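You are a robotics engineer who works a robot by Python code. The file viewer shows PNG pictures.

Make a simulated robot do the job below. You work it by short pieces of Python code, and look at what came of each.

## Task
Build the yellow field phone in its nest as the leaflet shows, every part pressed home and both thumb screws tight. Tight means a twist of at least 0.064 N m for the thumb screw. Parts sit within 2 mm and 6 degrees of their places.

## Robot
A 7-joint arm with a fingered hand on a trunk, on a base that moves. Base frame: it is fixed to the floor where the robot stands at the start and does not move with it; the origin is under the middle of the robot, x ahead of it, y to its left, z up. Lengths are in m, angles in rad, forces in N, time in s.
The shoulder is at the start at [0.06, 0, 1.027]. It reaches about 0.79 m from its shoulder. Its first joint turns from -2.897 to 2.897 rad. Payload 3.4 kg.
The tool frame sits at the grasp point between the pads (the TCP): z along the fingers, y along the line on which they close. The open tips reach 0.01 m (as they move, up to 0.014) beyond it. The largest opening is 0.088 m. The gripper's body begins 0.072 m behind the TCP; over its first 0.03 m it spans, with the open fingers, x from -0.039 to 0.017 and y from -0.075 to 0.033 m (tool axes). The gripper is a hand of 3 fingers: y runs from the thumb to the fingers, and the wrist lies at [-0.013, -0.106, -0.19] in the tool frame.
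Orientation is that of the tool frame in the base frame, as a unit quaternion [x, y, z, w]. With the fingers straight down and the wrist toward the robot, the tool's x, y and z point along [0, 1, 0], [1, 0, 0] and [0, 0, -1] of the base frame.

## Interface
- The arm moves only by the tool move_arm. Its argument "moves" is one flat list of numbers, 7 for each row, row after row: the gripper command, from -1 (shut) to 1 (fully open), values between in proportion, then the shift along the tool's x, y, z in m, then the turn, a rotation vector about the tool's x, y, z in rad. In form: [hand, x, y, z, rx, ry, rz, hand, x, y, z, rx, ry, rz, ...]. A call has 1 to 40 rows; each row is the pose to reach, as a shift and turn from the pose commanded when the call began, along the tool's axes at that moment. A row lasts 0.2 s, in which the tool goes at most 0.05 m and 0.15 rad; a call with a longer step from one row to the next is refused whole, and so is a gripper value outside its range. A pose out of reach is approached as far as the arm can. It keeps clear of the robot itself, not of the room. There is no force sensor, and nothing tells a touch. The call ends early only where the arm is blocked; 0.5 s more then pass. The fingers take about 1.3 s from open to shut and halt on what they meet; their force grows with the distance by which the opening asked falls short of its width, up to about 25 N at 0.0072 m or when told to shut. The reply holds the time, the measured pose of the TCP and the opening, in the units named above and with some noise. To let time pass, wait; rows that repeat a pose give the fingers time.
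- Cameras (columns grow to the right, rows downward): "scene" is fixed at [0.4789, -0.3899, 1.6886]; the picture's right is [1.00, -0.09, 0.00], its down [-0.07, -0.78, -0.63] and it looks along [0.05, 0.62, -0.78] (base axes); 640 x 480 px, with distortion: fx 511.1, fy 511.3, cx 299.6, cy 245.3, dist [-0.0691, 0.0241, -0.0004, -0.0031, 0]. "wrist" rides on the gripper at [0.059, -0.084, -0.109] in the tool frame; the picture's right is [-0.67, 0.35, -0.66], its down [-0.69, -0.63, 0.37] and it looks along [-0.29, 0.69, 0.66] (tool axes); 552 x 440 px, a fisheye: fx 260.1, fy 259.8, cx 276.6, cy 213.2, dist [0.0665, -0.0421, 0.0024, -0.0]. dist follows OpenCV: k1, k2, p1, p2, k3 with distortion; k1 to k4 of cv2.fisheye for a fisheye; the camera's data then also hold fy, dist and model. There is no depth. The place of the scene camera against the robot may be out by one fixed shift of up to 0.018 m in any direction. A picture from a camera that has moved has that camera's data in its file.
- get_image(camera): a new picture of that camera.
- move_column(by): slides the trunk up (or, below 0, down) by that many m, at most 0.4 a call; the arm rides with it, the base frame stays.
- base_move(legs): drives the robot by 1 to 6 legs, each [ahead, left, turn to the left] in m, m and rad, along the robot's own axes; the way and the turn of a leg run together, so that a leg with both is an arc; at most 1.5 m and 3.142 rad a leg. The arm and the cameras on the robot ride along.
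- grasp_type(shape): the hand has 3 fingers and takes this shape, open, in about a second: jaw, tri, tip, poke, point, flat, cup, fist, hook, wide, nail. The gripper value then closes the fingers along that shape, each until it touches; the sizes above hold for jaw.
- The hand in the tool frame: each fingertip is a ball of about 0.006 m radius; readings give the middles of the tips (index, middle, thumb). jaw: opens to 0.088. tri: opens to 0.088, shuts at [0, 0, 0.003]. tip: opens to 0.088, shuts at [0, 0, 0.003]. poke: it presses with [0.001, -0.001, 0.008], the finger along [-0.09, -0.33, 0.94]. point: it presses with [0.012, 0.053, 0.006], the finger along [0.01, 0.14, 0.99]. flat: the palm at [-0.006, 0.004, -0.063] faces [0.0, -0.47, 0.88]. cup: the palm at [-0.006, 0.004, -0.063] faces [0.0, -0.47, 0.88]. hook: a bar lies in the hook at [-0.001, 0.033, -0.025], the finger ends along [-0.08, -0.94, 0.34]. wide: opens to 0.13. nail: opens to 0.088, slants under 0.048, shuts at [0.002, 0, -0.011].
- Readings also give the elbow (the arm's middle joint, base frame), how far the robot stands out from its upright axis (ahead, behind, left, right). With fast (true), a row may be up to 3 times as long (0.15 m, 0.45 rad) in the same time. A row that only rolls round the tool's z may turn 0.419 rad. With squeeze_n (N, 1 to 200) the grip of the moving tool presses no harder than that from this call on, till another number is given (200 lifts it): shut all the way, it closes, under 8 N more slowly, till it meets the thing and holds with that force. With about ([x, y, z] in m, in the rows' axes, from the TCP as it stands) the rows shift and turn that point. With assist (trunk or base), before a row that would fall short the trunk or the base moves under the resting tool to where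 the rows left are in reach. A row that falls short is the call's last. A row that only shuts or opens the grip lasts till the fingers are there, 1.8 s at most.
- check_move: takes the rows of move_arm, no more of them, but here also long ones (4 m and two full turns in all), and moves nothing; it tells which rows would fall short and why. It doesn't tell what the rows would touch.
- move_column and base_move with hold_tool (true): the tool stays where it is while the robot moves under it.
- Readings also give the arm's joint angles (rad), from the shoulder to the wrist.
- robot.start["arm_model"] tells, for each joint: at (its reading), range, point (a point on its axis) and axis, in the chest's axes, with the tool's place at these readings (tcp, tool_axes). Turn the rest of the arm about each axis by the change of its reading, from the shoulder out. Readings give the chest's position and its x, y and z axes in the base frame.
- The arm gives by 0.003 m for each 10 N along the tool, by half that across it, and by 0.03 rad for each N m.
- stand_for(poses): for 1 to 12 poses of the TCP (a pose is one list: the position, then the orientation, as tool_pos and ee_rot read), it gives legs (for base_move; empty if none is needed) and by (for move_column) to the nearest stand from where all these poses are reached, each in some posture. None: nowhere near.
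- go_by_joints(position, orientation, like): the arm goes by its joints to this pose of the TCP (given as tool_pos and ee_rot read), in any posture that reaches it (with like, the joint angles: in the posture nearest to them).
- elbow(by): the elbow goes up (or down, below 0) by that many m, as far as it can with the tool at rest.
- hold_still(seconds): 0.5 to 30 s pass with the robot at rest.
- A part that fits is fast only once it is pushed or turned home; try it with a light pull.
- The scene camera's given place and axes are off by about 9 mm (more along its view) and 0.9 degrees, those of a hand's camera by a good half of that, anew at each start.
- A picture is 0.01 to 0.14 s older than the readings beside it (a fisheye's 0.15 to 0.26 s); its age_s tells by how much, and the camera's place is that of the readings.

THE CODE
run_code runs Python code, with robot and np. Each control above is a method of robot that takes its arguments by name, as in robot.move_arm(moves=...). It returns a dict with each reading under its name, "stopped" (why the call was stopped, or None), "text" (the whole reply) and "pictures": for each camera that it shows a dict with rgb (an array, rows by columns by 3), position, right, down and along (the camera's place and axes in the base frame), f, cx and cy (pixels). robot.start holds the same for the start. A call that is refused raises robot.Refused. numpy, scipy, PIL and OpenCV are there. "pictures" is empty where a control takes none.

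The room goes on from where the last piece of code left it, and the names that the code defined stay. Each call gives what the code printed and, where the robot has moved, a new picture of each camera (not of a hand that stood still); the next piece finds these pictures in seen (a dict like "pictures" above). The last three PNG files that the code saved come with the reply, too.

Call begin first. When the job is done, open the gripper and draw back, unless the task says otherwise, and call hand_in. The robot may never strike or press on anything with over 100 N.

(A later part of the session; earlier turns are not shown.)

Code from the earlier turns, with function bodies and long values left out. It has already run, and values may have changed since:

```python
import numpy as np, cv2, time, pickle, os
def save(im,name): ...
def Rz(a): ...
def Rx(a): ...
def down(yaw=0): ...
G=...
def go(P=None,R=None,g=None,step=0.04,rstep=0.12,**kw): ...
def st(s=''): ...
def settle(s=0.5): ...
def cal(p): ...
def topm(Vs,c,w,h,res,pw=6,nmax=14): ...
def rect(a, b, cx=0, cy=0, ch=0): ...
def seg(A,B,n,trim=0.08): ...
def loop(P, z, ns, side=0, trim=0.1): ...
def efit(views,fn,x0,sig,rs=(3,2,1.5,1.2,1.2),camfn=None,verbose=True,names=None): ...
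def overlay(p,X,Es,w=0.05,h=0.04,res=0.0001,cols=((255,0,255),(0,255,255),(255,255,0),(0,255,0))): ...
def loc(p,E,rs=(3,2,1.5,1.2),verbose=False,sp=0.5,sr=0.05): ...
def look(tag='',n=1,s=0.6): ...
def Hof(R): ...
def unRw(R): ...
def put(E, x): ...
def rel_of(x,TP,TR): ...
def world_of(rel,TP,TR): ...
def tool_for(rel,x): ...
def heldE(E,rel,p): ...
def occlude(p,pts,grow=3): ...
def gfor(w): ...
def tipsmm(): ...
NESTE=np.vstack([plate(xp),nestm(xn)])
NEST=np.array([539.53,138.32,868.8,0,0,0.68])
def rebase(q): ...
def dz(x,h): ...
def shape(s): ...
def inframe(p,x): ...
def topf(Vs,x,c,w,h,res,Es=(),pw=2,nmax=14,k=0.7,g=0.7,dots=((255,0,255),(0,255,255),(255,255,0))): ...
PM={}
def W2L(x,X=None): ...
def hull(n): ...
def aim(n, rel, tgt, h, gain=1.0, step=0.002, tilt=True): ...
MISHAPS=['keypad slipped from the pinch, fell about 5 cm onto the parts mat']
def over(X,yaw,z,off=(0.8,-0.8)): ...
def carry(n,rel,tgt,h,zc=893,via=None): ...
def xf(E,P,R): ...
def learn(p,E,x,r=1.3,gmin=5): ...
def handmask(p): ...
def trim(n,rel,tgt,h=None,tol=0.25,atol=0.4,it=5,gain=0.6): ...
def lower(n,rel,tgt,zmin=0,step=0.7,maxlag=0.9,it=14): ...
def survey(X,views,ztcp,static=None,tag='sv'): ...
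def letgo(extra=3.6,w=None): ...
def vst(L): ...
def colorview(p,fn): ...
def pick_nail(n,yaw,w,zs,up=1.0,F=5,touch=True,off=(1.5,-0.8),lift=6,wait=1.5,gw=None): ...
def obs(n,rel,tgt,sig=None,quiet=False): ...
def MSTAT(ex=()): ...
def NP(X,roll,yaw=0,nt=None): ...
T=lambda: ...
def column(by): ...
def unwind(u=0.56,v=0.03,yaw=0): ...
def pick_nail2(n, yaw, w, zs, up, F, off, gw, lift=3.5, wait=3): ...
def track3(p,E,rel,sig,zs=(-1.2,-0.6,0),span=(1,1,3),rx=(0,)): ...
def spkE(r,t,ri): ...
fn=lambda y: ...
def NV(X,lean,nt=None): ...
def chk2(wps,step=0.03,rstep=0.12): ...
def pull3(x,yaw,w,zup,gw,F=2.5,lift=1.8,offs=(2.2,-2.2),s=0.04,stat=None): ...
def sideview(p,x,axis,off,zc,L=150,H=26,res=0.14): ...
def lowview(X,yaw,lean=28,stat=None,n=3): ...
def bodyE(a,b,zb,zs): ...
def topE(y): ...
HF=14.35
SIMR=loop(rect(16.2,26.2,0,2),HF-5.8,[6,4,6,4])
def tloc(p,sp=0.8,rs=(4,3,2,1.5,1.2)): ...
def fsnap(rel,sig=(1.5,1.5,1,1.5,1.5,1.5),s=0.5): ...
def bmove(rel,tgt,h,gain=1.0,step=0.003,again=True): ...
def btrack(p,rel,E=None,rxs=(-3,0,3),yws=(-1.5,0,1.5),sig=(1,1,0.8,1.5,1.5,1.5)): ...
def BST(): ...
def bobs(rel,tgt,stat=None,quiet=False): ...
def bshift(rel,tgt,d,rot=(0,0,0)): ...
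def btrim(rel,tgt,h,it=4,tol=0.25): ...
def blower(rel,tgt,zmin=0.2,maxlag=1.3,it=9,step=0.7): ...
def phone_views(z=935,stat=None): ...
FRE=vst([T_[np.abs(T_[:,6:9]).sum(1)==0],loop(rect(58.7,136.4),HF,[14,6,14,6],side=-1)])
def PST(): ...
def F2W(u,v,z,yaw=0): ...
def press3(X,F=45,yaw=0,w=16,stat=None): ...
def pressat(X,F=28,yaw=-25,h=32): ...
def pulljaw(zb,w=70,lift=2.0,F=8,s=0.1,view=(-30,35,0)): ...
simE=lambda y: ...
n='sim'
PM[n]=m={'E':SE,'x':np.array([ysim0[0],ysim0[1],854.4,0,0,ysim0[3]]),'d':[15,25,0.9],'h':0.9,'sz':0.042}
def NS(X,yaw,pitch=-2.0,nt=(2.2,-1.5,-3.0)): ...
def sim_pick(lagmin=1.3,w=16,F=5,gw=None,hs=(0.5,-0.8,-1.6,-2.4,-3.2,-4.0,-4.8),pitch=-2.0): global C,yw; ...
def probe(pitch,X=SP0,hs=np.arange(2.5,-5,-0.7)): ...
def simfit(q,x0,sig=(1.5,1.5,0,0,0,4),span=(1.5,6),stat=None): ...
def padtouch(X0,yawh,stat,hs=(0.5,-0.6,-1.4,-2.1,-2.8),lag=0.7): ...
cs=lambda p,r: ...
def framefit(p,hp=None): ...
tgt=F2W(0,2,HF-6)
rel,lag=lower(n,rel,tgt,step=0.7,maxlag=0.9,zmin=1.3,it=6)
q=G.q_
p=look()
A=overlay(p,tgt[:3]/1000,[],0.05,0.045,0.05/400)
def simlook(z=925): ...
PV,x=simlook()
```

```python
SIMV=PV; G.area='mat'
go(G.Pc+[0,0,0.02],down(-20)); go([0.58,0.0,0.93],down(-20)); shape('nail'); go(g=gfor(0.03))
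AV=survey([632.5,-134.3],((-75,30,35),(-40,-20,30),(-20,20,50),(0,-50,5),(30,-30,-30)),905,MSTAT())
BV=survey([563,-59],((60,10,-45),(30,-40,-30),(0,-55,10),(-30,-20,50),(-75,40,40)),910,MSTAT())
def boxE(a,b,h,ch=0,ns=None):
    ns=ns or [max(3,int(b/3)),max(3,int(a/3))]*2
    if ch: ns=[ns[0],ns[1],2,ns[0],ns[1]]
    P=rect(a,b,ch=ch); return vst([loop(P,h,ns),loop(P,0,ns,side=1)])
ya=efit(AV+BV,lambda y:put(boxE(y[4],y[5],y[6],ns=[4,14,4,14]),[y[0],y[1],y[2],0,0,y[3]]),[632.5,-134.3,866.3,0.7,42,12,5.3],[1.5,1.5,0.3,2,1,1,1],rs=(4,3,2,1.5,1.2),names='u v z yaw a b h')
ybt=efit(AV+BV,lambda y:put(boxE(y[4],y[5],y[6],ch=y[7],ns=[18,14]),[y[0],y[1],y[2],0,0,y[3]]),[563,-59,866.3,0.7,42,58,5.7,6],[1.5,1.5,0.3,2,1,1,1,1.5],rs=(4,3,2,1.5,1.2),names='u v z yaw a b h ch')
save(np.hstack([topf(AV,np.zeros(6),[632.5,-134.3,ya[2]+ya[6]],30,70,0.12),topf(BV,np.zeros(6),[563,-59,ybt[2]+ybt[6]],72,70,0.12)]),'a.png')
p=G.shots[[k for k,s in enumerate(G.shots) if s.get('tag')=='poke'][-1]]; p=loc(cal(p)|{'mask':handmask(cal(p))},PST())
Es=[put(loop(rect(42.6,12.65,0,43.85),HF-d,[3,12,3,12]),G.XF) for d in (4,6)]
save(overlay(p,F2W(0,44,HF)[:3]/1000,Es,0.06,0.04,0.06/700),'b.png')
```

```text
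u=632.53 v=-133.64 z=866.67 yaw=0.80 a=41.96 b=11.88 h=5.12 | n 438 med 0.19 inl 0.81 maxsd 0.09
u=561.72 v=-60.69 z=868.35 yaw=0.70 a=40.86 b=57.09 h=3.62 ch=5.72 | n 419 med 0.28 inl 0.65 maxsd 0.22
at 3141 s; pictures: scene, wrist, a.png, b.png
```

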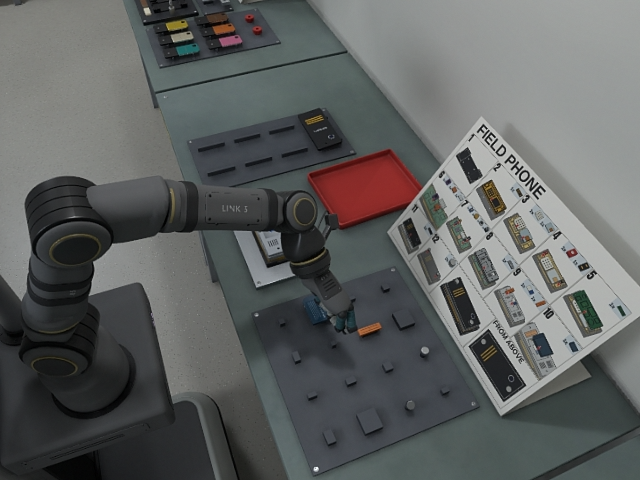

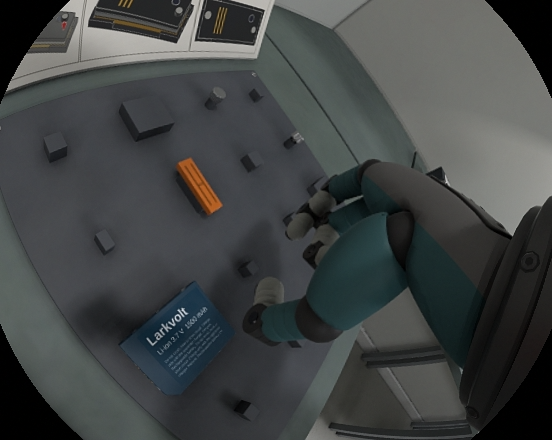

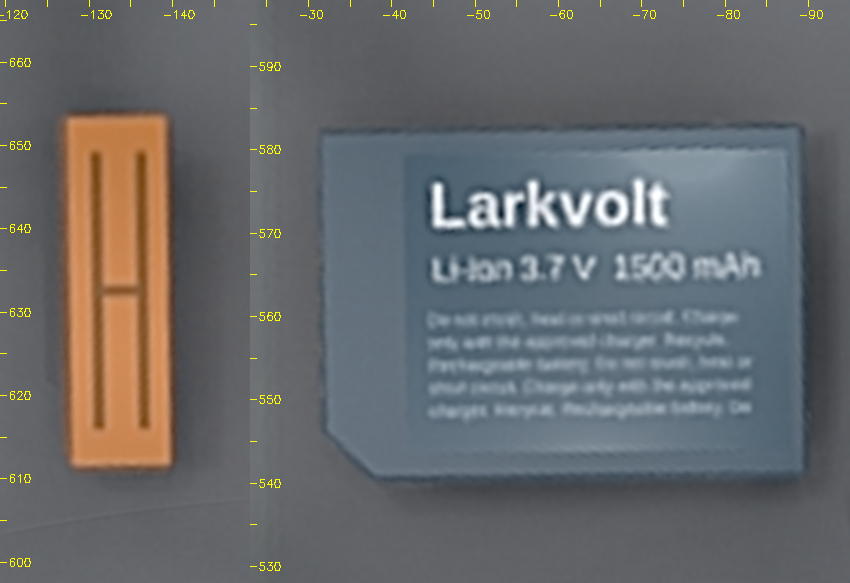

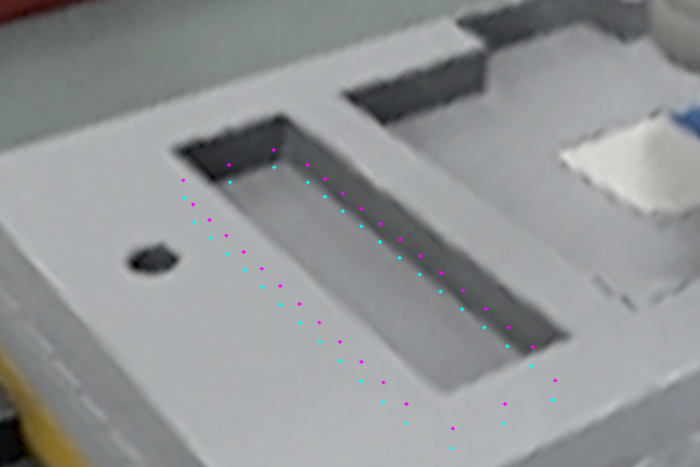

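```python
n='ant'; lines=[seg(np.array([-15.5,s_,5.4]),np.array([15.5,s_,5.4]),8,0.05) for s_ in (-3.3,-2.1,2.1,3.3)]
PM[n]=m={'E':vst([boxE(42,11.9,5.4,ns=[4,14,4,14])]+lines),'x':np.array([ya[0],ya[1],866.4,0,0,ya[3]]),'d':[42,12,5.4],'h':5.4,'sz':0.062}
PM['battery']={'E':boxE(41.8,57.8,5.6,ch=6,ns=[18,14]),'x':np.array([561.7,-60.6,866.4,0,0,0.7]),'d':[42,58,5.6],'h':5.6,'sz':0.085}
go(*over(m['x'],0.8,905))
rel=pick_nail(n,0.8,43.5,865.7,up=3.0,F=3,off=(2.0,-1.2),gw=33.5,lift=3.5,wait=3); st()
```

```text
ant=632.92 v=-134.03 z=866.40 rx=0.00 ry=0.00 yaw=0.83 | n 83 med 0.14 inl 0.93 maxsd 0.17
TCP err [-0.1  0.1  0.2] rel0 [-1.1  1.9 -0.2  0.2  0.1  0.2] [[0.3, 29.0, -11.0], [0.0, -28.5, -11.3]]
3152.4 0.0364 rel [-0.7  2.  -0.2  0.3  0.9  0.7] n77 i0.96
3154.0 0.0364 rel [-0.6  1.9 -0.3 -1.6  1.7  0.5] n78 i0.97
3157.5 0.0364 rel [-0.6  1.9 -0.4 -1.9  1.7  0.4] n78 i0.96
 P [ 0.6339 -0.1361  0.8699] err mm [-0.2 -0.1 -0. ] deg [-0.36 -0.28 -0.24] gap 0.0364 q [ 0.92  0.46  0.73  1.81 -0.29  0.36 -0.11]
at 3157 s; pictures: scene, wrist, a.png
```

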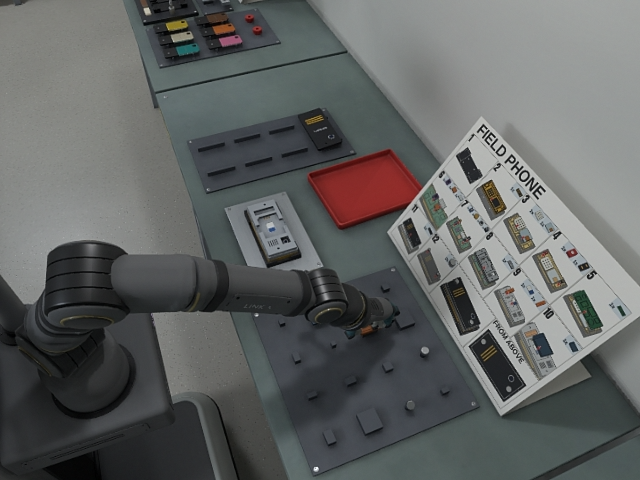

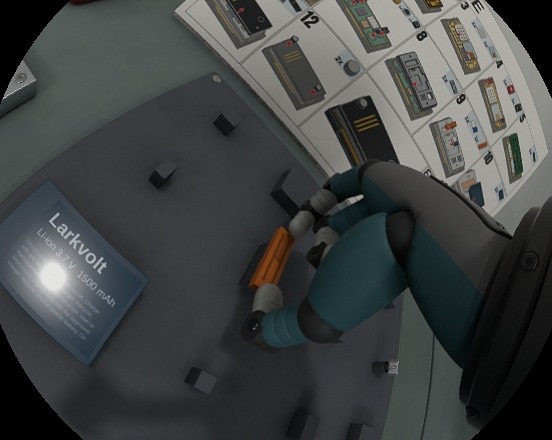

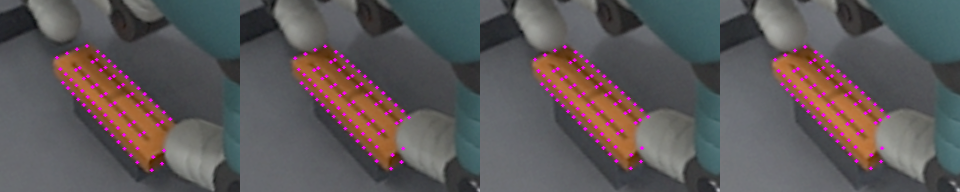

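```python
G.area='phone'; m['gone']=True
def BST(): return PST()
tgt=F2W(0,43.87,HF-5.5); carry(n,rel,tgt,18,zc=903)
p=look(); framefit(p,heldE(hull(n),rel,p)[:,:3]); tgt=F2W(0,43.87,HF-5.5)
rel=bobs(rel,tgt); rebase(G.q_); rel=bmove(rel,tgt,10); rel=bmove(rel,tgt,7.2,0.7)
def btrim(rel,tgt,h,it=4,tol=0.25,atol=0.15,ttol=0.3):
    for k in range(it):
        d=G.d
        if np.abs(d[:2]).max()<tol and abs(d[5])<atol and abs(d[3])<ttol and abs(d[2]-h)<0.7: break
        rel=bshift(rel,tgt,[-0.6*d[0],-0.6*d[1],0.7*(h-d[2])],-0.7*d[3:6])
    return rel
rel=btrim(rel,tgt,6.6,atol=0.3,ttol=1.5)
q=G.q_; save(overlay(q,tgt[:3]/1000+[0,0,0.006],[heldE(m['L_'],rel,q),put(G.FE,G.XF)],0.07,0.06,0.07/700),'a.png'); st()
```

```text
frame [-0.16  0.19  9.24  0.    0.    0.2 ] 66 0.85
part i0.92 loc n252 i0.73 | off [-0.65  0.42 16.82 -2.34 -0.44 -0.02] lag -0.8 0.0363 rel [-0.5  1.7 -0.7 -4.2  1.3  0.4]
part i0.89 loc n249 i0.75 | off [-0.23 -0.49  9.99  0.15 -0.    0.02] lag 0.0 0.0363 rel [-0.5  1.7 -0.8 -3.7  1.4  0.5]
part i0.85 loc n244 i0.76 | off [ 0.27 -0.22  7.54 -0.86  0.52 -0.14] lag 0.5 0.0363 rel [-0.5  1.5 -0.9 -4.7  1.9  0.3]
part i0.82 loc n255 i0.73 | off [ 0.55 -0.42  6.33 -1.43  0.6  -0.35] lag 0.5 0.0363 rel [-0.4  1.1 -1.5 -6.   2.3  0.1]
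part i0.88 loc n244 i0.74 | off [ 0.36 -0.49  5.8  -1.01 -0.42  0.36] lag 0.1 0.0363 rel [ 0.1  0.9 -1.7 -6.5  1.7  0.4]
part i0.92 loc n250 i0.74 | off [ 0.52 -0.34  5.62 -0.91 -0.78  0.13] lag -0.2 0.0363 rel [ 0.6  0.6 -2.2 -7.   1.1  0.7]
part i0.87 loc n245 i0.78 | off [ 0.27 -0.03  6.48 -0.91 -0.19 -0.03] lag 0.3 0.0363 rel [ 0.6  0.4 -2.5 -7.7  1.4  0.5]
 P [0.539  0.1819 0.8954] err mm [ 0.6  0.1 -0.1] deg [-0.17 -0.38  0.04] gap 0.0363 q [ 0.25  0.14  0.84  2.1  -0.9   0.46  1.31]
at 3174 s; pictures: scene, wrist, a.png
```

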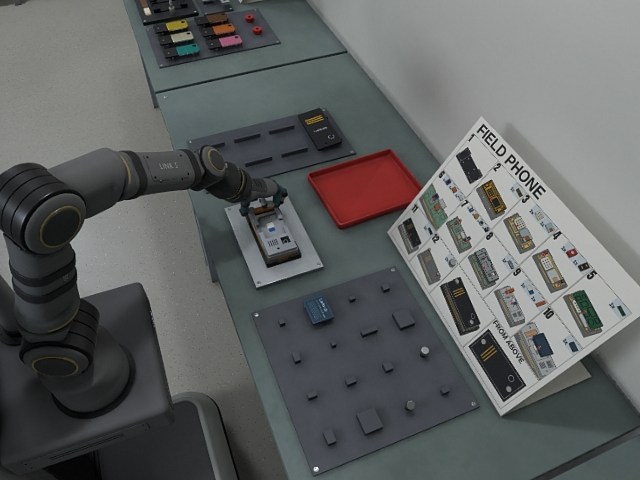

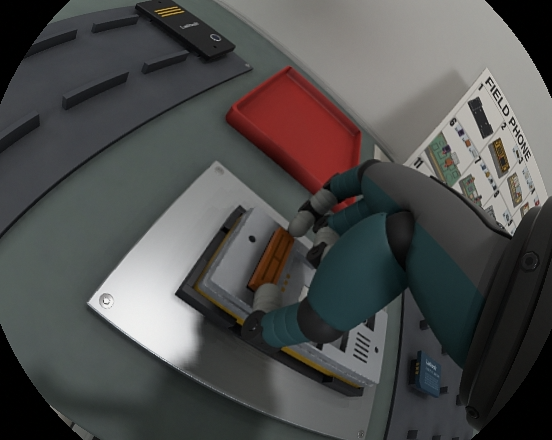

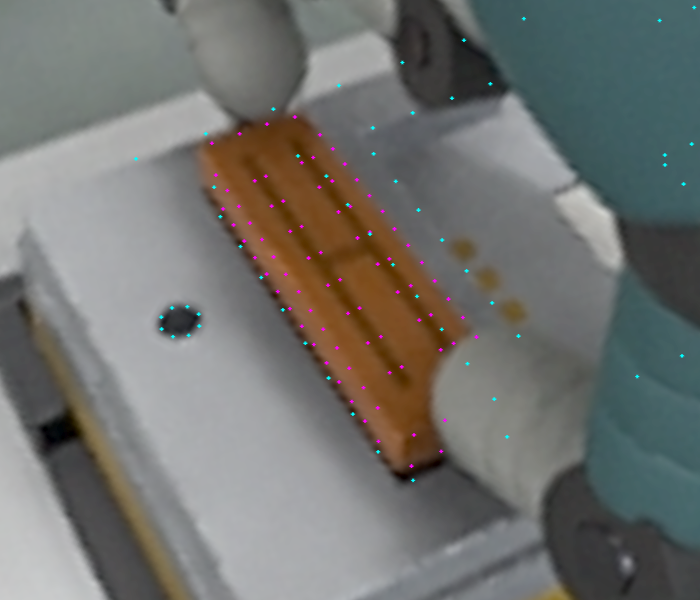

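```python
p=look(n=3); a0=np.array([-0.6,1.9,-0.4,-2.5,1.7,0.4])
for sg in ((0.15,0.5,0.15,2,1,1),(0.3,1,0.4,3,2,2),(3,3,3,5,5,5)):
    for E in (m['L_'],m['E']):
        r=efit([p],lambda y:heldE(E,y,p),a0,sg,rs=(2,1.5,1.2,1.2),verbose=False); print(sg,r.round(2),G.fit['n'],round(G.fit['inl'],2),round(G.fit['med'],3))
r=efit([p],lambda y:heldE(m['L_'],y,p),a0,(0.15,0.5,0.15,2,1,1),rs=(2,1.5,1.2,1.2),verbose=False)
p0=G.shots[[k for k,s in enumerate(G.shots) if abs(s['gap']-0.0364)<0.0002][-1]]; p0=cal(p0)
X=lambda p:p['TP']+p['TR']@[0,0,-0.003]
q0=dict(p0)
for k in ('position','right','down','along'): q0[k]=p[k]
save(np.hstack([overlay(q0,X(p),[heldE(m['L_'],a0,p)],0.05,0.055,0.05/500),overlay(p,X(p),[heldE(m['L_'],a0,p)],0.05,0.055,0.05/500)]),'a.png')
```

```text
(0.15, 0.5, 0.15, 2, 1, 1) [-0.71  1.45 -0.54 -7.32  2.17  0.36] 60 0.83 0.194
(0.15, 0.5, 0.15, 2, 1, 1) [-0.55  1.64 -0.42 -5.37  1.49  0.43] 76 0.76 0.247
(0.3, 1, 0.4, 3, 2, 2) [-0.63  1.21 -0.83 -8.3   2.49  0.17] 61 0.89 0.157
(0.3, 1, 0.4, 3, 2, 2) [-0.37  1.48 -0.54 -6.27  1.01  0.61] 75 0.8 0.201
(3, 3, 3, 5, 5, 5) [ 0.78  0.32 -2.61 -7.66  1.04  0.66] 60 0.87 0.068
(3, 3, 3, 5, 5, 5) [ 1.94  0.09 -3.34 -5.64 -1.28  1.65] 74 0.85 0.194
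at 3175 s; pictures: scene, wrist, a.png
```

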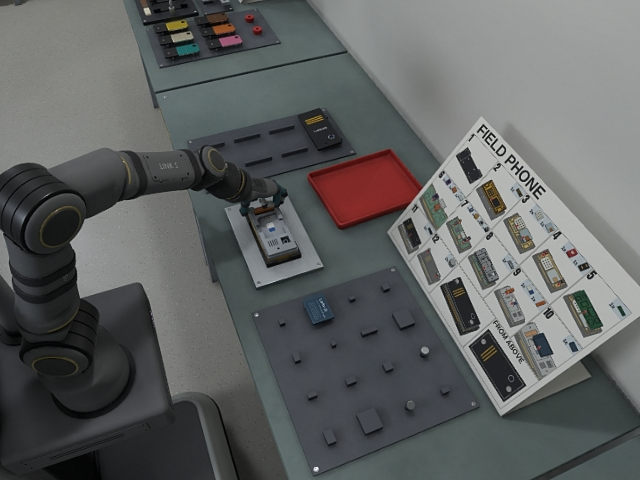

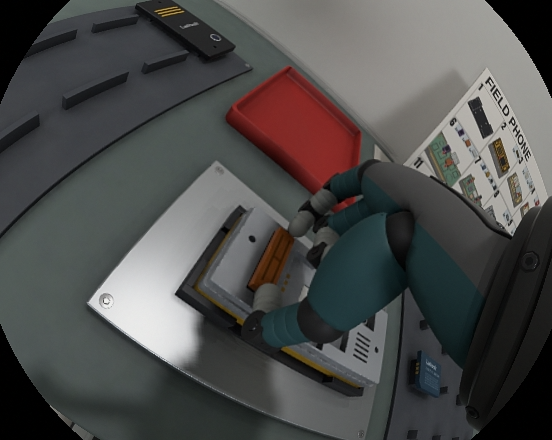

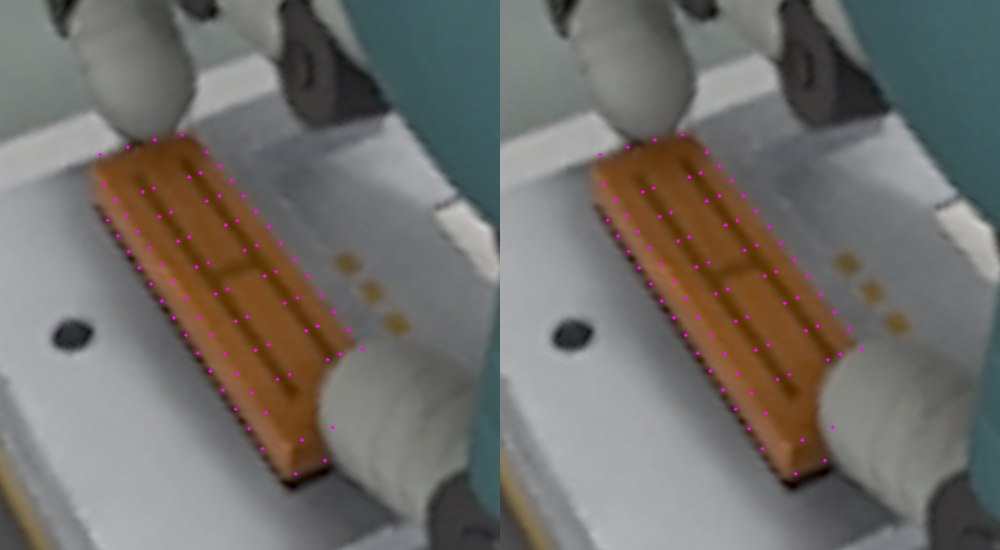

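```python
rel=np.array([-0.6,1.6,-0.5,-5.8,1.7,0.4]); m['frozen']=True
rel=obs(n,rel,tgt); rel=aim(n,rel,tgt,7.0,0.7); rel=trim(n,rel,tgt,atol=0.3,tol=0.25,it=4)
rel,lag=lower(n,rel,tgt,step=0.7,maxlag=1.1,zmin=2.6,it=8)
q=G.q_; X_=tgt[:3]/1000+[0,0,0.006]; save(np.hstack([overlay(q,X_,[],0.05,0.055,0.05/500),overlay(q,X_,[heldE(m['L_'],rel,q),put(G.FE,G.XF)],0.05,0.055,0.05/500)]),'a.png')
```

```text
loc i0.78 | off [-1.02  0.93  8.54  0.93  0.12 -0.08] lag 0.3 0.0363
loc i0.77 | off [-0.3   0.59  6.6   0.38  0.26 -0.09] lag -0.1 0.0363
loc i0.76 | off [-0.1   0.07  7.3   0.37  0.29 -0.1 ] lag 0.6 0.0363
loc i0.77 | off [ 0.1  -0.58  5.8   0.37  0.28 -0.12] lag -0.2 0.0363
loc i0.75 | off [-0.29  0.11  5.54  0.4   0.28 -0.1 ] lag 0.2 0.0363
loc i0.76 | off [ 0.2  -0.24  4.89  0.41  0.27 -0.08] lag 0.3 0.0363
loc i0.76 | off [-0.11  0.39  3.51  0.37  0.28 -0.08] lag -0.4 0.0364
loc i0.75 | off [ 0.07 -0.11  3.19  0.39  0.27 -0.07] lag -0.0 0.0364
loc i0.76 | off [ 0.3  -0.43  2.81  0.41  0.3  -0.04] lag 0.3 0.0364
loc i0.75 | off [-0.3  -0.39  1.65  0.36  0.28 -0.05] lag -0.2 0.0364
at 3186 s; pictures: scene, wrist, a.png
```

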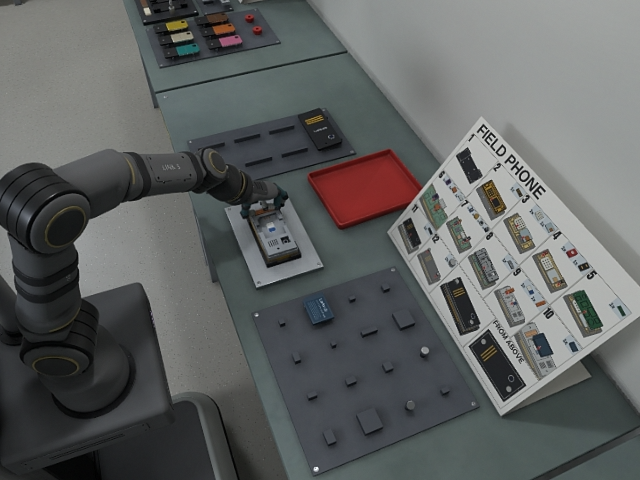

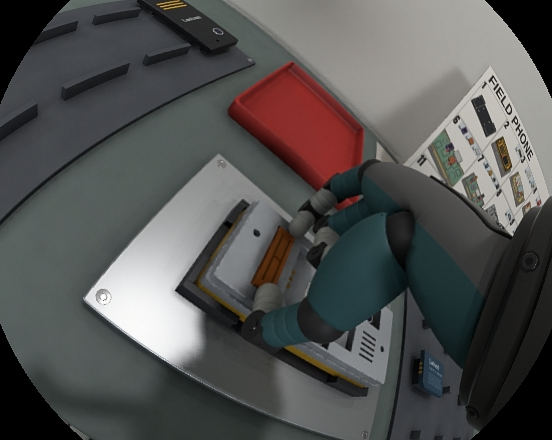

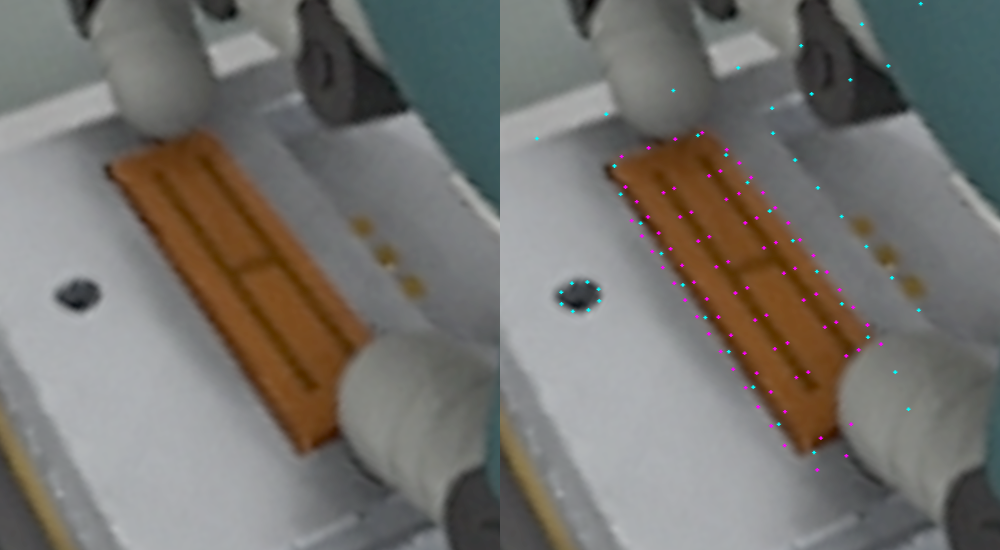

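```python
letgo(); go(G.Pc+[0,0,0.01])
def finspect(n,uvz,size=0.06,z=925,sig=(1,1,1.5,2,2,2),E=None,FEx=None):
    vs=((-70,20,35),(-30,-20,35),(0,-45,5),(45,-25,-25),(75,5,-35))
    if unRw(Hof(G.Rc))[2]>0: vs=vs[::-1]
    FEx=G.FE if FEx is None else FEx
    PV=survey(F2W(*uvz)[:2],vs,z,NESTE,'ph'); G.XF=efit(PV,lambda x:put(FEx,x),G.XF,[1,1,0,0,0,1],verbose=False); print('frame',(G.XF-NEST).round(2),round(G.fit['inl'],2))
    PV=[loc(p,vst([NESTE,put(FEx,G.XF)])) for p in PV]; E=PM[n]['E'] if E is None else E; E=E[E[:,2]>0.1]
    x=efit(PV,lambda x:put(E,x),F2W(*uvz),sig,rs=(2,1.5,1.2),verbose=False); print(n,'in frame',W2L(x,G.XF).round(2),G.fit['n'],round(G.fit['inl'],2))
    save(topf(PV,G.XF*[1,1,0,0,0,1],[0,0,G.XF[2]+HF],150,70,0.14),'a.png'); G.PV=PV; return x
x=finspect(n,(0,43.87,HF-5.5))
pressat(F2W(0,43.9,HF),F=28); st()
```

```text
frame [-0.01 -0.16  9.24  0.    0.    0.04] 0.7
ant in frame [ 0.38 43.35  9.19 -1.38 -0.27  0.17] 339 0.8
press (sink mm, N): [(-1.0, 4), (-2.9, 11), (-2.1, 31)] [0.2, 2.0, 2.4]
 P [0.5368 0.1801 0.9313] err mm [-0.1 -0.8 -1. ] deg [ 0.03  0.14 -0.25] gap 0.0 q [-0.22  0.27  0.72  2.08 -1.5   1.23  2.27]
at 3222 s; pictures: scene, wrist, a.png
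```

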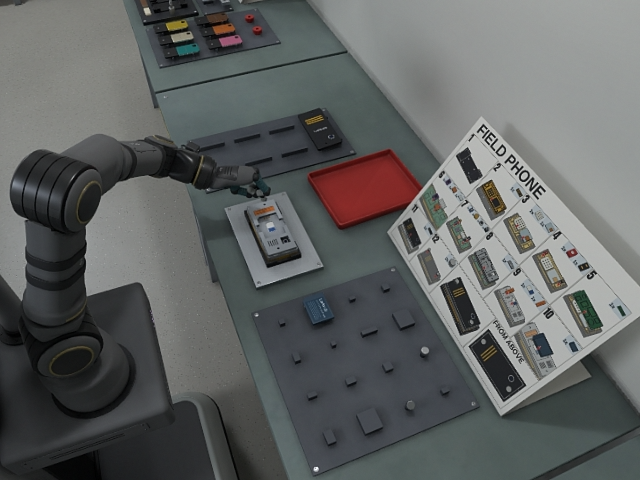

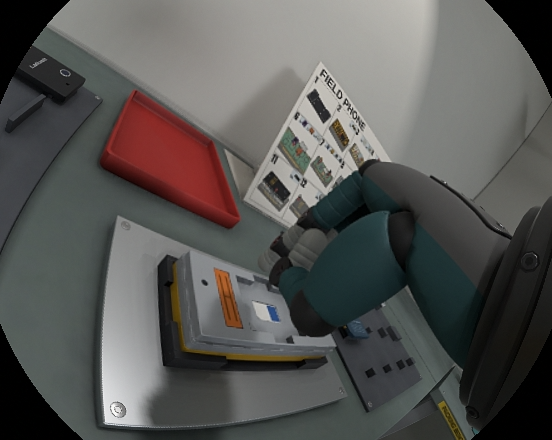

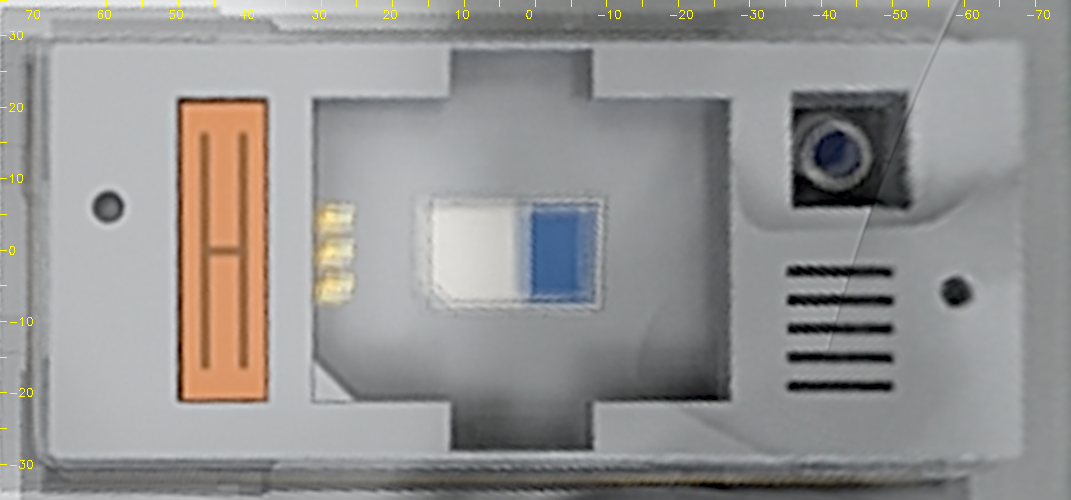

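```python
G.FE=vst([G.FE]+[xf(l,np.array([0.3,43.5,HF-5.4]),Rz(0)) for l in lines])
G.area='mat'; n='battery'; m=PM[n]
go(G.Pc+[0,0,0.02],down(-10)); unwind(0.56,0.03)
bc=lambda r,g,b: 400*(b-r)/(r+g+b)+100
yb2=efit([colorview(p,bc) for p in AV+BV],lambda y:put(boxE(y[4],y[5],y[6],ch=y[7],ns=[18,14]),[y[0],y[1],y[2],0,0,y[3]]),[561.5,-60.65,866.4,0.7,41.8,57.8,5.6,6],[1,1,0.05,1,0.5,0.5,0.5,0.5],rs=(2.5,2,1.5,1.2),names='u v z yaw a b h ch')
m['E']=boxE(41.9,57.9,5.6,ch=6,ns=[18,14]); m['x']=np.array([561.55,-60.65,866.4,0,0,0.7])
go(*over(m['x'],0.7,905))
rel=pick_nail(n,0.7,43.5,865.7,up=3.0,F=5,off=(1.6,-1.0),gw=33,lift=3.5,wait=3); st()
```

```text
joints P [0.5607 0.0298 1.1007] err mm [ 0.7 -0.2  0.7] deg [ 0.05 -0.25 -0.01] gap 0.0 q [-0.07 -0.13  0.07  1.91 -0.11  0.73  0.2 ]
 P [0.5582 0.0308 0.9587] err mm [-1.8  0.8 -1.3] deg [ 0.05 -0.25 -0.01] gap 0.0 q [-0.09 -0.09  0.06  2.07 -0.17  0.53  0.27]
u=561.72 v=-60.56 z=866.39 yaw=0.83 a=42.44 b=58.34 h=5.09 ch=6.14 | n 422 med 0.32 inl 0.57 maxsd 0.11
battery=561.36 v=-60.95 z=866.40 rx=0.00 ry=0.00 yaw=0.80 | n 66 med 0.22 inl 0.64 maxsd 0.20
TCP err [ 0.1  0.2 -0.7] rel0 [-1.1  1.4  0.7  0.  -0.3  0.1] [[-0.1, 26.2, -11.0], [-0.2, -28.0, -10.4]]
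3246.0 0.0374 rel [-0.2  1.3  0.7 -0.2  0.4  0.4] n52 i0.90
3247.3 0.0371 rel [-0.3  0.7  0.5 -6.3  1.1  0.4] n51 i0.71
3250.8 0.0324 rel [-0.4  1.6  0.3 -1.6  2.   0.7] n48 i0.83
 P [ 0.5631 -0.0623  0.8691] err mm [ 0.5  0.2 -0.5] deg [ 0.04  0.32 -0.14] gap 0.0324 q [ 0.03  0.09 -0.13  2.19  0.43  0.26 -0.54]
at 3251 s; pictures: scene, wrist, a.png
```

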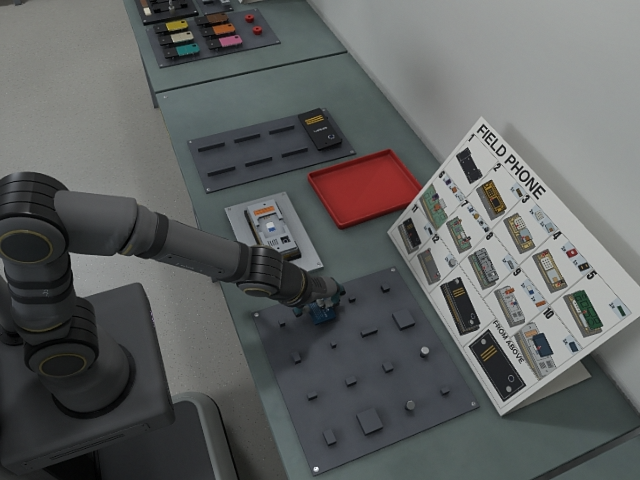

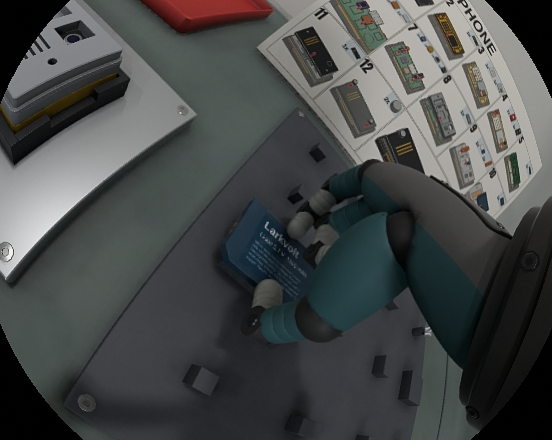

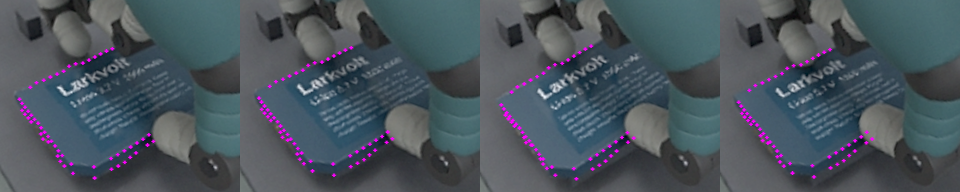

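```python
MISHAPS.append('battery slid out of the nails in a 3 mm trial lift and settled back on its post')
go(g=gfor(0.046)); go(G.Pc+[0,0,0.01],step=0.004); go(G.Pc+[0,0,0.03],step=0.01); go(g=gfor(0.03))
BV=survey([561.5,-60.6],((45,-20,-40),(0,-55,10),(-30,-20,50),(-75,40,40)),910,MSTAT((n,)))
x=efit([colorview(p,bc) for p in BV],lambda x:put(m['E'],x),m['x'],[1.5,1.5,0.3,1,1,3],rs=(4,3,2,1.5,1.2),names='u v z rx ry yaw')
x2=efit(BV,lambda x:put(m['E'],x),x,[1.5,1.5,0.3,1,1,3],rs=(2,1.5,1.2),names='u v z rx ry yaw')
m['x']=np.r_[(x[:2]+x2[:2])/2,866.4,0,0,(x[5]+x2[5])/2]
save(topf(BV,m['x']*[1,1,0,0,0,1],[0,0,872],72,56,0.09,Es=[m['E'][m['E'][:,2]>1]]),'a.png')
```

```text
u=561.84 v=-61.39 z=866.45 rx=-0.40 ry=-0.67 yaw=1.66 | n 243 med 0.28 inl 0.64 maxsd 0.30
u=561.86 v=-61.66 z=866.03 rx=0.19 ry=-1.40 yaw=1.46 | n 265 med 0.35 inl 0.57 maxsd 0.38
at 3265 s; pictures: scene, wrist, a.png
```

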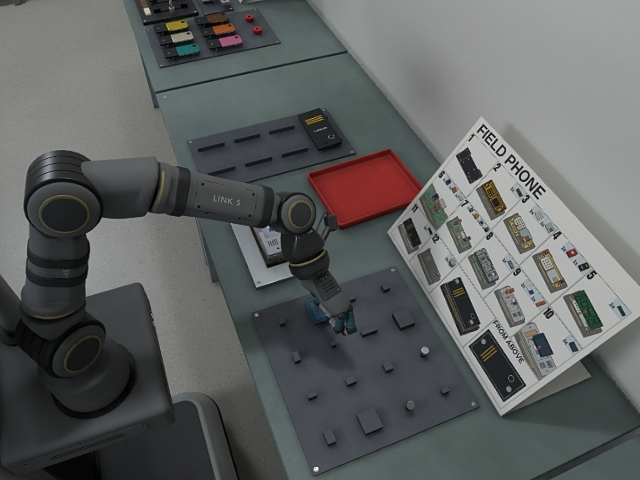

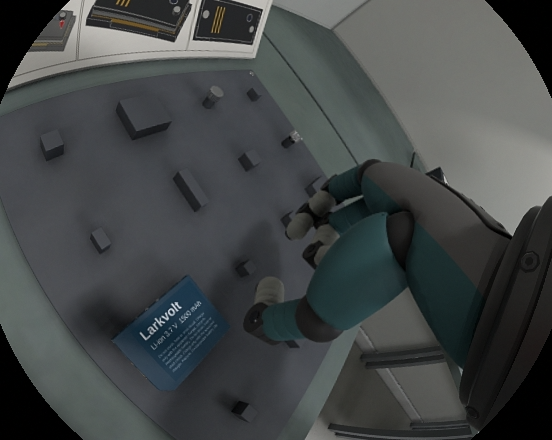

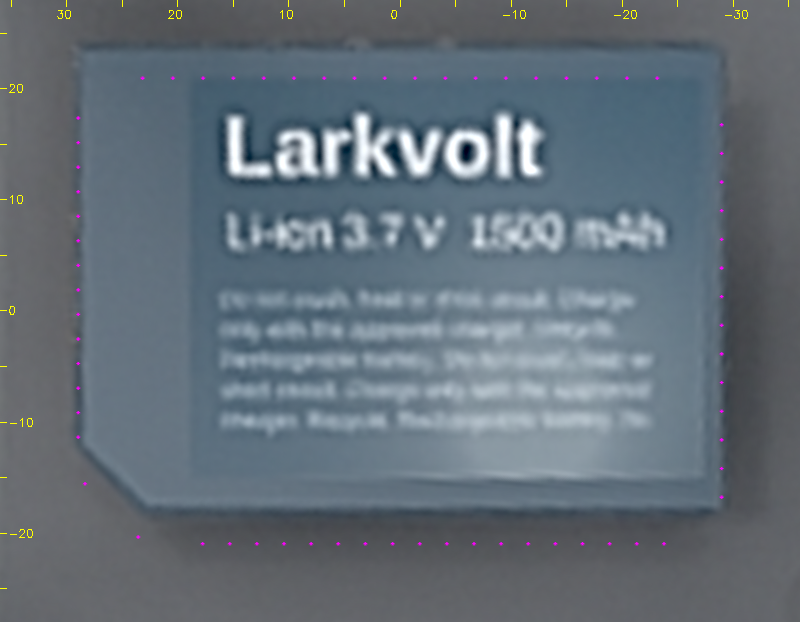

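```python
x=efit([colorview(p,bc) for p in BV],lambda x:put(m['E'],x),m['x']+[3,0,0,0,0,0],[0.5,0.5,0,0,0,1],rs=(1.5,1.2),names='u v z rx ry yaw')
x2=efit(BV,lambda x:put(m['E'],x),x,[0.5,0.5,0,0,0,1],rs=(1.5,1.2),names='u v z rx ry yaw'); m['x']=(x+x2)/2
# edges of the big lettering, taken from the top view
res=0.1; im=topm([inframe(p,m['x']*[1,1,0,0,0,1]) for p in BV],np.array([0,0,0.872]),0.06,0.044,res/1000,2,14).mean(2).astype(np.float32)
g_=cv2.GaussianBlur(im,(0,0),3); gx=cv2.Sobel(g_,cv2.CV_32F,1,0); gy=cv2.Sobel(g_,cv2.CV_32F,0,1); mag=np.hypot(gx,gy); ny,nx=im.shape
U=((ny-1)/2-np.arange(ny))*res; V=((nx-1)/2-np.arange(nx))*res; msk=(U[:,None]>7.5)&(U[:,None]<16)&(V[None]<17.5)&(V[None]>-15); mm_=mag*msk; pts=[]
for k in range(36):
    i,j=np.unravel_index(mm_.argmax(),mm_.shape); t=np.array([gx[i,j],-gy[i,j]])/mag[i,j]; pts.append([U[i],V[j],5.6,t[0],t[1],0,0,0,0]); cv2.circle(mm_,(int(j),int(i)),16,0,-1)
TXT=np.array(pts); m['E']=vst([m['E'],TXT]); A=topf(BV,m['x']*[1,1,0,0,0,1],[0,0,872],66,50,0.11,Es=[m['E'][m['E'][:,2]>1]])
go(*over(m['x'],m['x'][5],915)); shape('jaw'); go(g=gfor(0.05)); settle(0.5); print(G.gap,tipsmm())
def mloc(p,sp=0.6): return loc(p,vst([MSTAT((n,)),put(m['E'],m['x'])]),rs=(2.5,2,1.5,1.2),sp=sp)
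JT=np.array([-1.0,-1.2,3.0]); C=m['x'][:3]+[0,0,3.4]; yw=m['x'][5]
go(*NP(C+[0,0,16],0,yw,JT),step=0.01); p=look(); q=mloc(p); rebase(q)
go(*NP(C+[0,0,5],0,yw,JT),step=0.004); p=look(); q=mloc(p); rebase(q)
P,R=NP(C,0,yw,JT); go(P,R,step=0.002)
for k in range(3):
    p=look(n=2); q=mloc(p); e=(q['TP']-P)*1000; print(e.round(2),G.fit['n'],round(G.fit['inl'],2))
    if abs(e[2])<0.4 and np.abs(e[:2]).max()<0.9: break
    if k<2: go(G.Pc-0.6*e/1000,step=0.001)
rel0=rel_of(m['x'],q['TP'],q['TR']); print(rel0.round(2),tipsmm()); m['L_']=learn(q,m['E'],m['x'])
B=overlay(q,C/1000,[put(m['L_'],m['x'])],0.085,0.085*A.shape[0]/600,0.085/600); save(np.hstack([A[:B.shape[0]],B[:A.shape[0]]]),'a.png')
```

```text
u=565.04 v=-61.31 z=866.40 rx=0.00 ry=0.00 yaw=1.82 | n 360 med 0.34 inl 0.57 maxsd 0.07
u=564.99 v=-61.52 z=866.40 rx=0.00 ry=0.00 yaw=1.56 | n 357 med 0.36 inl 0.55 maxsd 0.08
0.0511 [[5.5, 30.5, 4.3], [-9.2, 31.1, 3.4], [0.5, -31.5, 2.7]]
[0.39 0.65 0.16] 226 0.81
[-1.65 -1.65 -6.55 -0.09  0.41  0.17] [[5.5, 30.5, 4.3], [-9.2, 31.1, 3.4], [0.5, -31.5, 2.7]]
at 3276 s; pictures: scene, wrist, a.png
```

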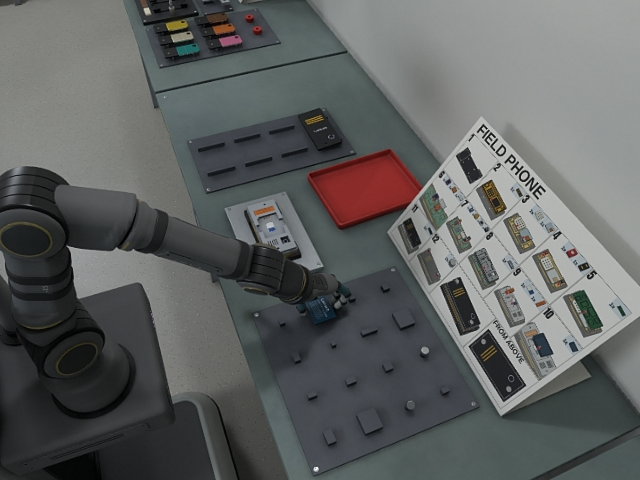

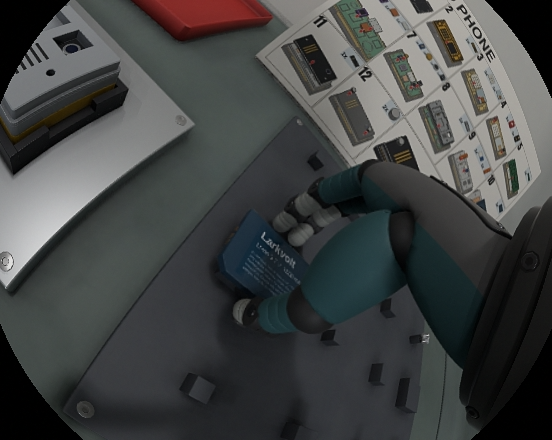

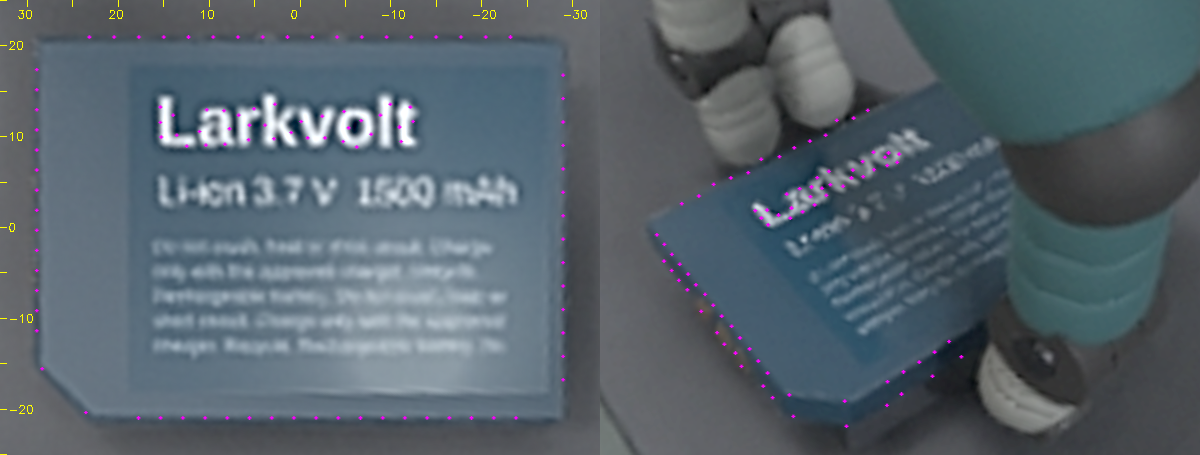

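```python
def asnap(rel,sig=(0.3,0.7,0.3,2,1,1.5),s=0.5,anchor=None,rxs=(-2,0,2),yws=(-1.2,0,1.2),us=(0,)):
    p=look(s=s); b=None
    for du in us:
        r0=rel.copy(); 
        if anchor is not None: r0[0],r0[2]=anchor
        r0[0]+=du; r=btrack(p,r0,rxs=rxs,yws=yws,sig=sig); sc=G.fit['n']*G.fit['inl']
        if b is None or sc>b[0]: b=(sc,r,G.fit)
    r=b[1]; print(G.last['time_s'],G.gap,'rel',r.round(2),'n%d i%.2f'%(b[2]['n'],b[2]['inl'])); G.p_=p; return r
go(g=-1,squeeze_n=6); rel=asnap(rel0,sig=(2,1,0.1,1,1,2),us=(-2,-1,0,1),rxs=(0,)); print(tipsmm()); anc=(rel[0],rel[2])
go(G.Pc+[0,0,0.004],step=0.002); rel=asnap(rel,anchor=anc,us=(-0.7,0,0.7)); rel=asnap(rel,s=3,anchor=anc,us=(-0.7,0,0.7)); print(tipsmm())
p=G.p_; save(overlay(p,C/1000,[heldE(m['L_'],rel,p)],0.085,0.07,0.085/700),'a.png')
```

```text
3277.9 0.0378 rel [-1.08 -1.98 -6.53  0.22  0.66 -0.07] n72 i0.92
[[4.8, 24.0, 3.0], [-10.0, 23.6, 3.1], [0.1, -27.1, 2.4]]
3279.7 0.0378 rel [-1.43 -1.59 -6.26  1.01  0.89 -0.5 ] n70 i0.91
3282.7 0.0378 rel [-1.19 -1.69 -6.48  0.9   0.67 -0.44] n71 i0.89
[[4.8, 24.0, 3.0], [-10.0, 23.6, 3.1], [0.1, -27.1, 2.4]]
at 3283 s; pictures: scene, wrist, a.png
```

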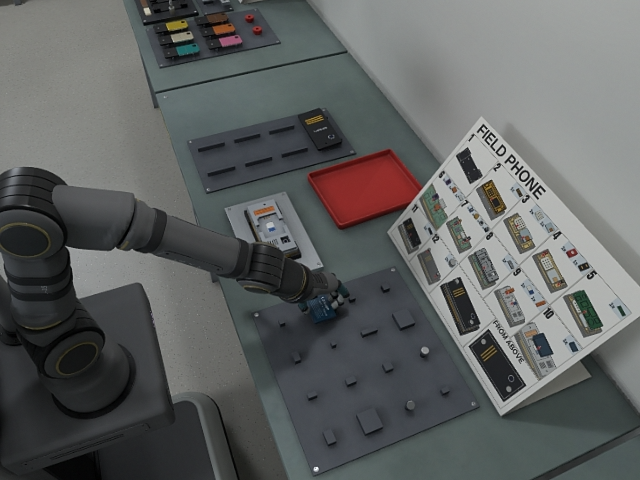

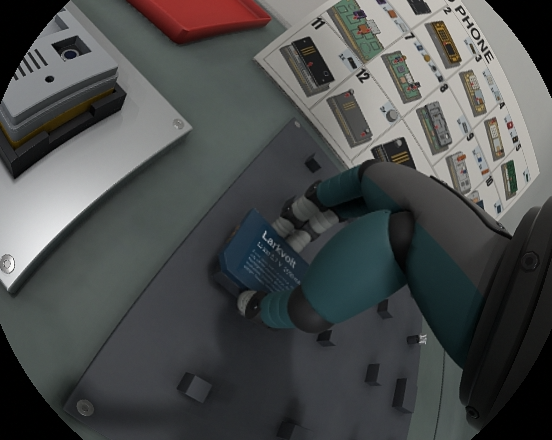

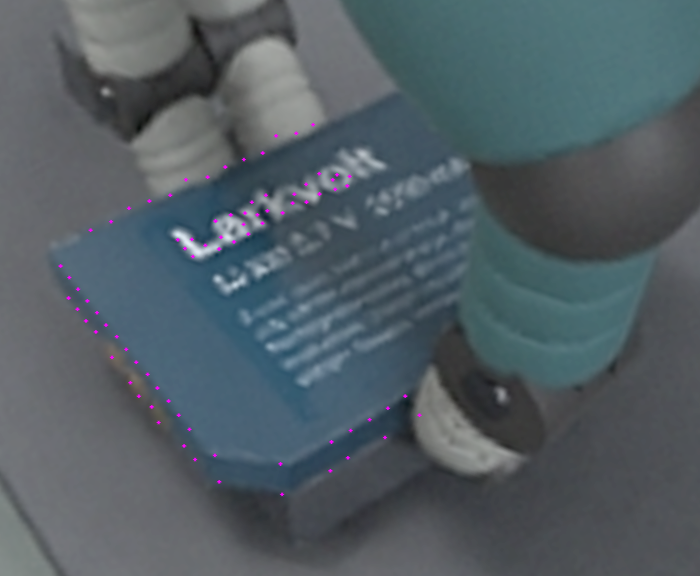

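```python
G.area='phone'; m['gone']=True; anc=(-1.25,-6.45); TI=14
def btgt(ve=29.9,ze=0,ti=None):
    ti=TI if ti is None else ti
    t=F2W(0,ve-28.95*np.cos(np.radians(ti)),HF+ze+28.95*np.sin(np.radians(ti))); t[3:6]=unRw(Rz(t[5])@Rx(-ti)); return t
t0=btgt(); t0[3:5]=0; carry(n,rel,t0,10,zc=910)
def bobs(rel,tgt,stat=None,quiet=False):
    p=look('hold'); b=None
    for du in (-0.5,0.5):
        r0=rel.copy(); r0[0],r0[2]=anc[0]+du*0.4,anc[1]; r=btrack(p,r0,rxs=(-1.5,0,1.5),yws=(-0.8,0.8),sig=(0.3,0.7,0.2,2,0.7,1.5)); sc=G.fit['n']*G.fit['inl']
        if b is None or sc>b[0]: b=(sc,r,G.fit)
    rel=b[1]; f1=b[2]
    o=occlude(p,heldE(hull(n),rel,p)[:,:3]); q=loc(o,PST() if stat is None else stat); f2=G.fit; G.o_=q; q=dict(q); q['mask']=p['mask']
    w=world_of(rel,q['TP'],q['TR']); d=w-tgt; d[5]=(d[5]+180)%360-180; G.q_=q; G.d=d
    if not quiet: print('part n%d i%.2f loc n%d i%.2f'%(f1['n'],f1['inl'],f2['n'],f2['inl']),'| off',d.round(2),'lag %.1f'%((q['TP']-G.Pc)[2]*1000),G.gap,'rel',rel.round(1))
    return rel
p=look(); framefit(p,heldE(hull(n),rel,p)[:,:3]); tgt=btgt()
P,R=tool_for(rel,dz(tgt,8)); go(P,R,step=0.004,rstep=0.05)
rel=bobs(rel,tgt); rebase(G.q_); rel=bmove(rel,tgt,3.5)
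q=G.q_; save(overlay(q,F2W(0,12,HF)[:3]/1000,[heldE(m['L_'],rel,q),put(G.FE,G.XF)],0.09,0.075,0.09/760),'a.png'); st()
```

```text
frame [-0.36  0.57  9.24  0.    0.    0.22] 97 0.74
part n63 i0.81 loc n265 i0.76 | off [-0.47  0.93  7.78  0.13 -0.5  -0.33] lag -0.2 0.0377 rel [-1.4 -1.6 -6.4  1.2  0.7 -0.4]
part n63 i0.87 loc n250 i0.78 | off [-0.12 -0.57  2.82 -0.2   0.14  0.27] lag -0.6 0.0377 rel [-1.2 -1.7 -6.6  1.   0.7 -0.5]
 P [0.5396 0.1419 0.9074] err mm [-0.7 -2.1 -1.3] deg [0.05 0.21 0.27] gap 0.0377 q [-0.71  0.14 -0.09  1.98 -0.84  0.74  1.06]
at 3293 s; pictures: scene, wrist, a.png
```

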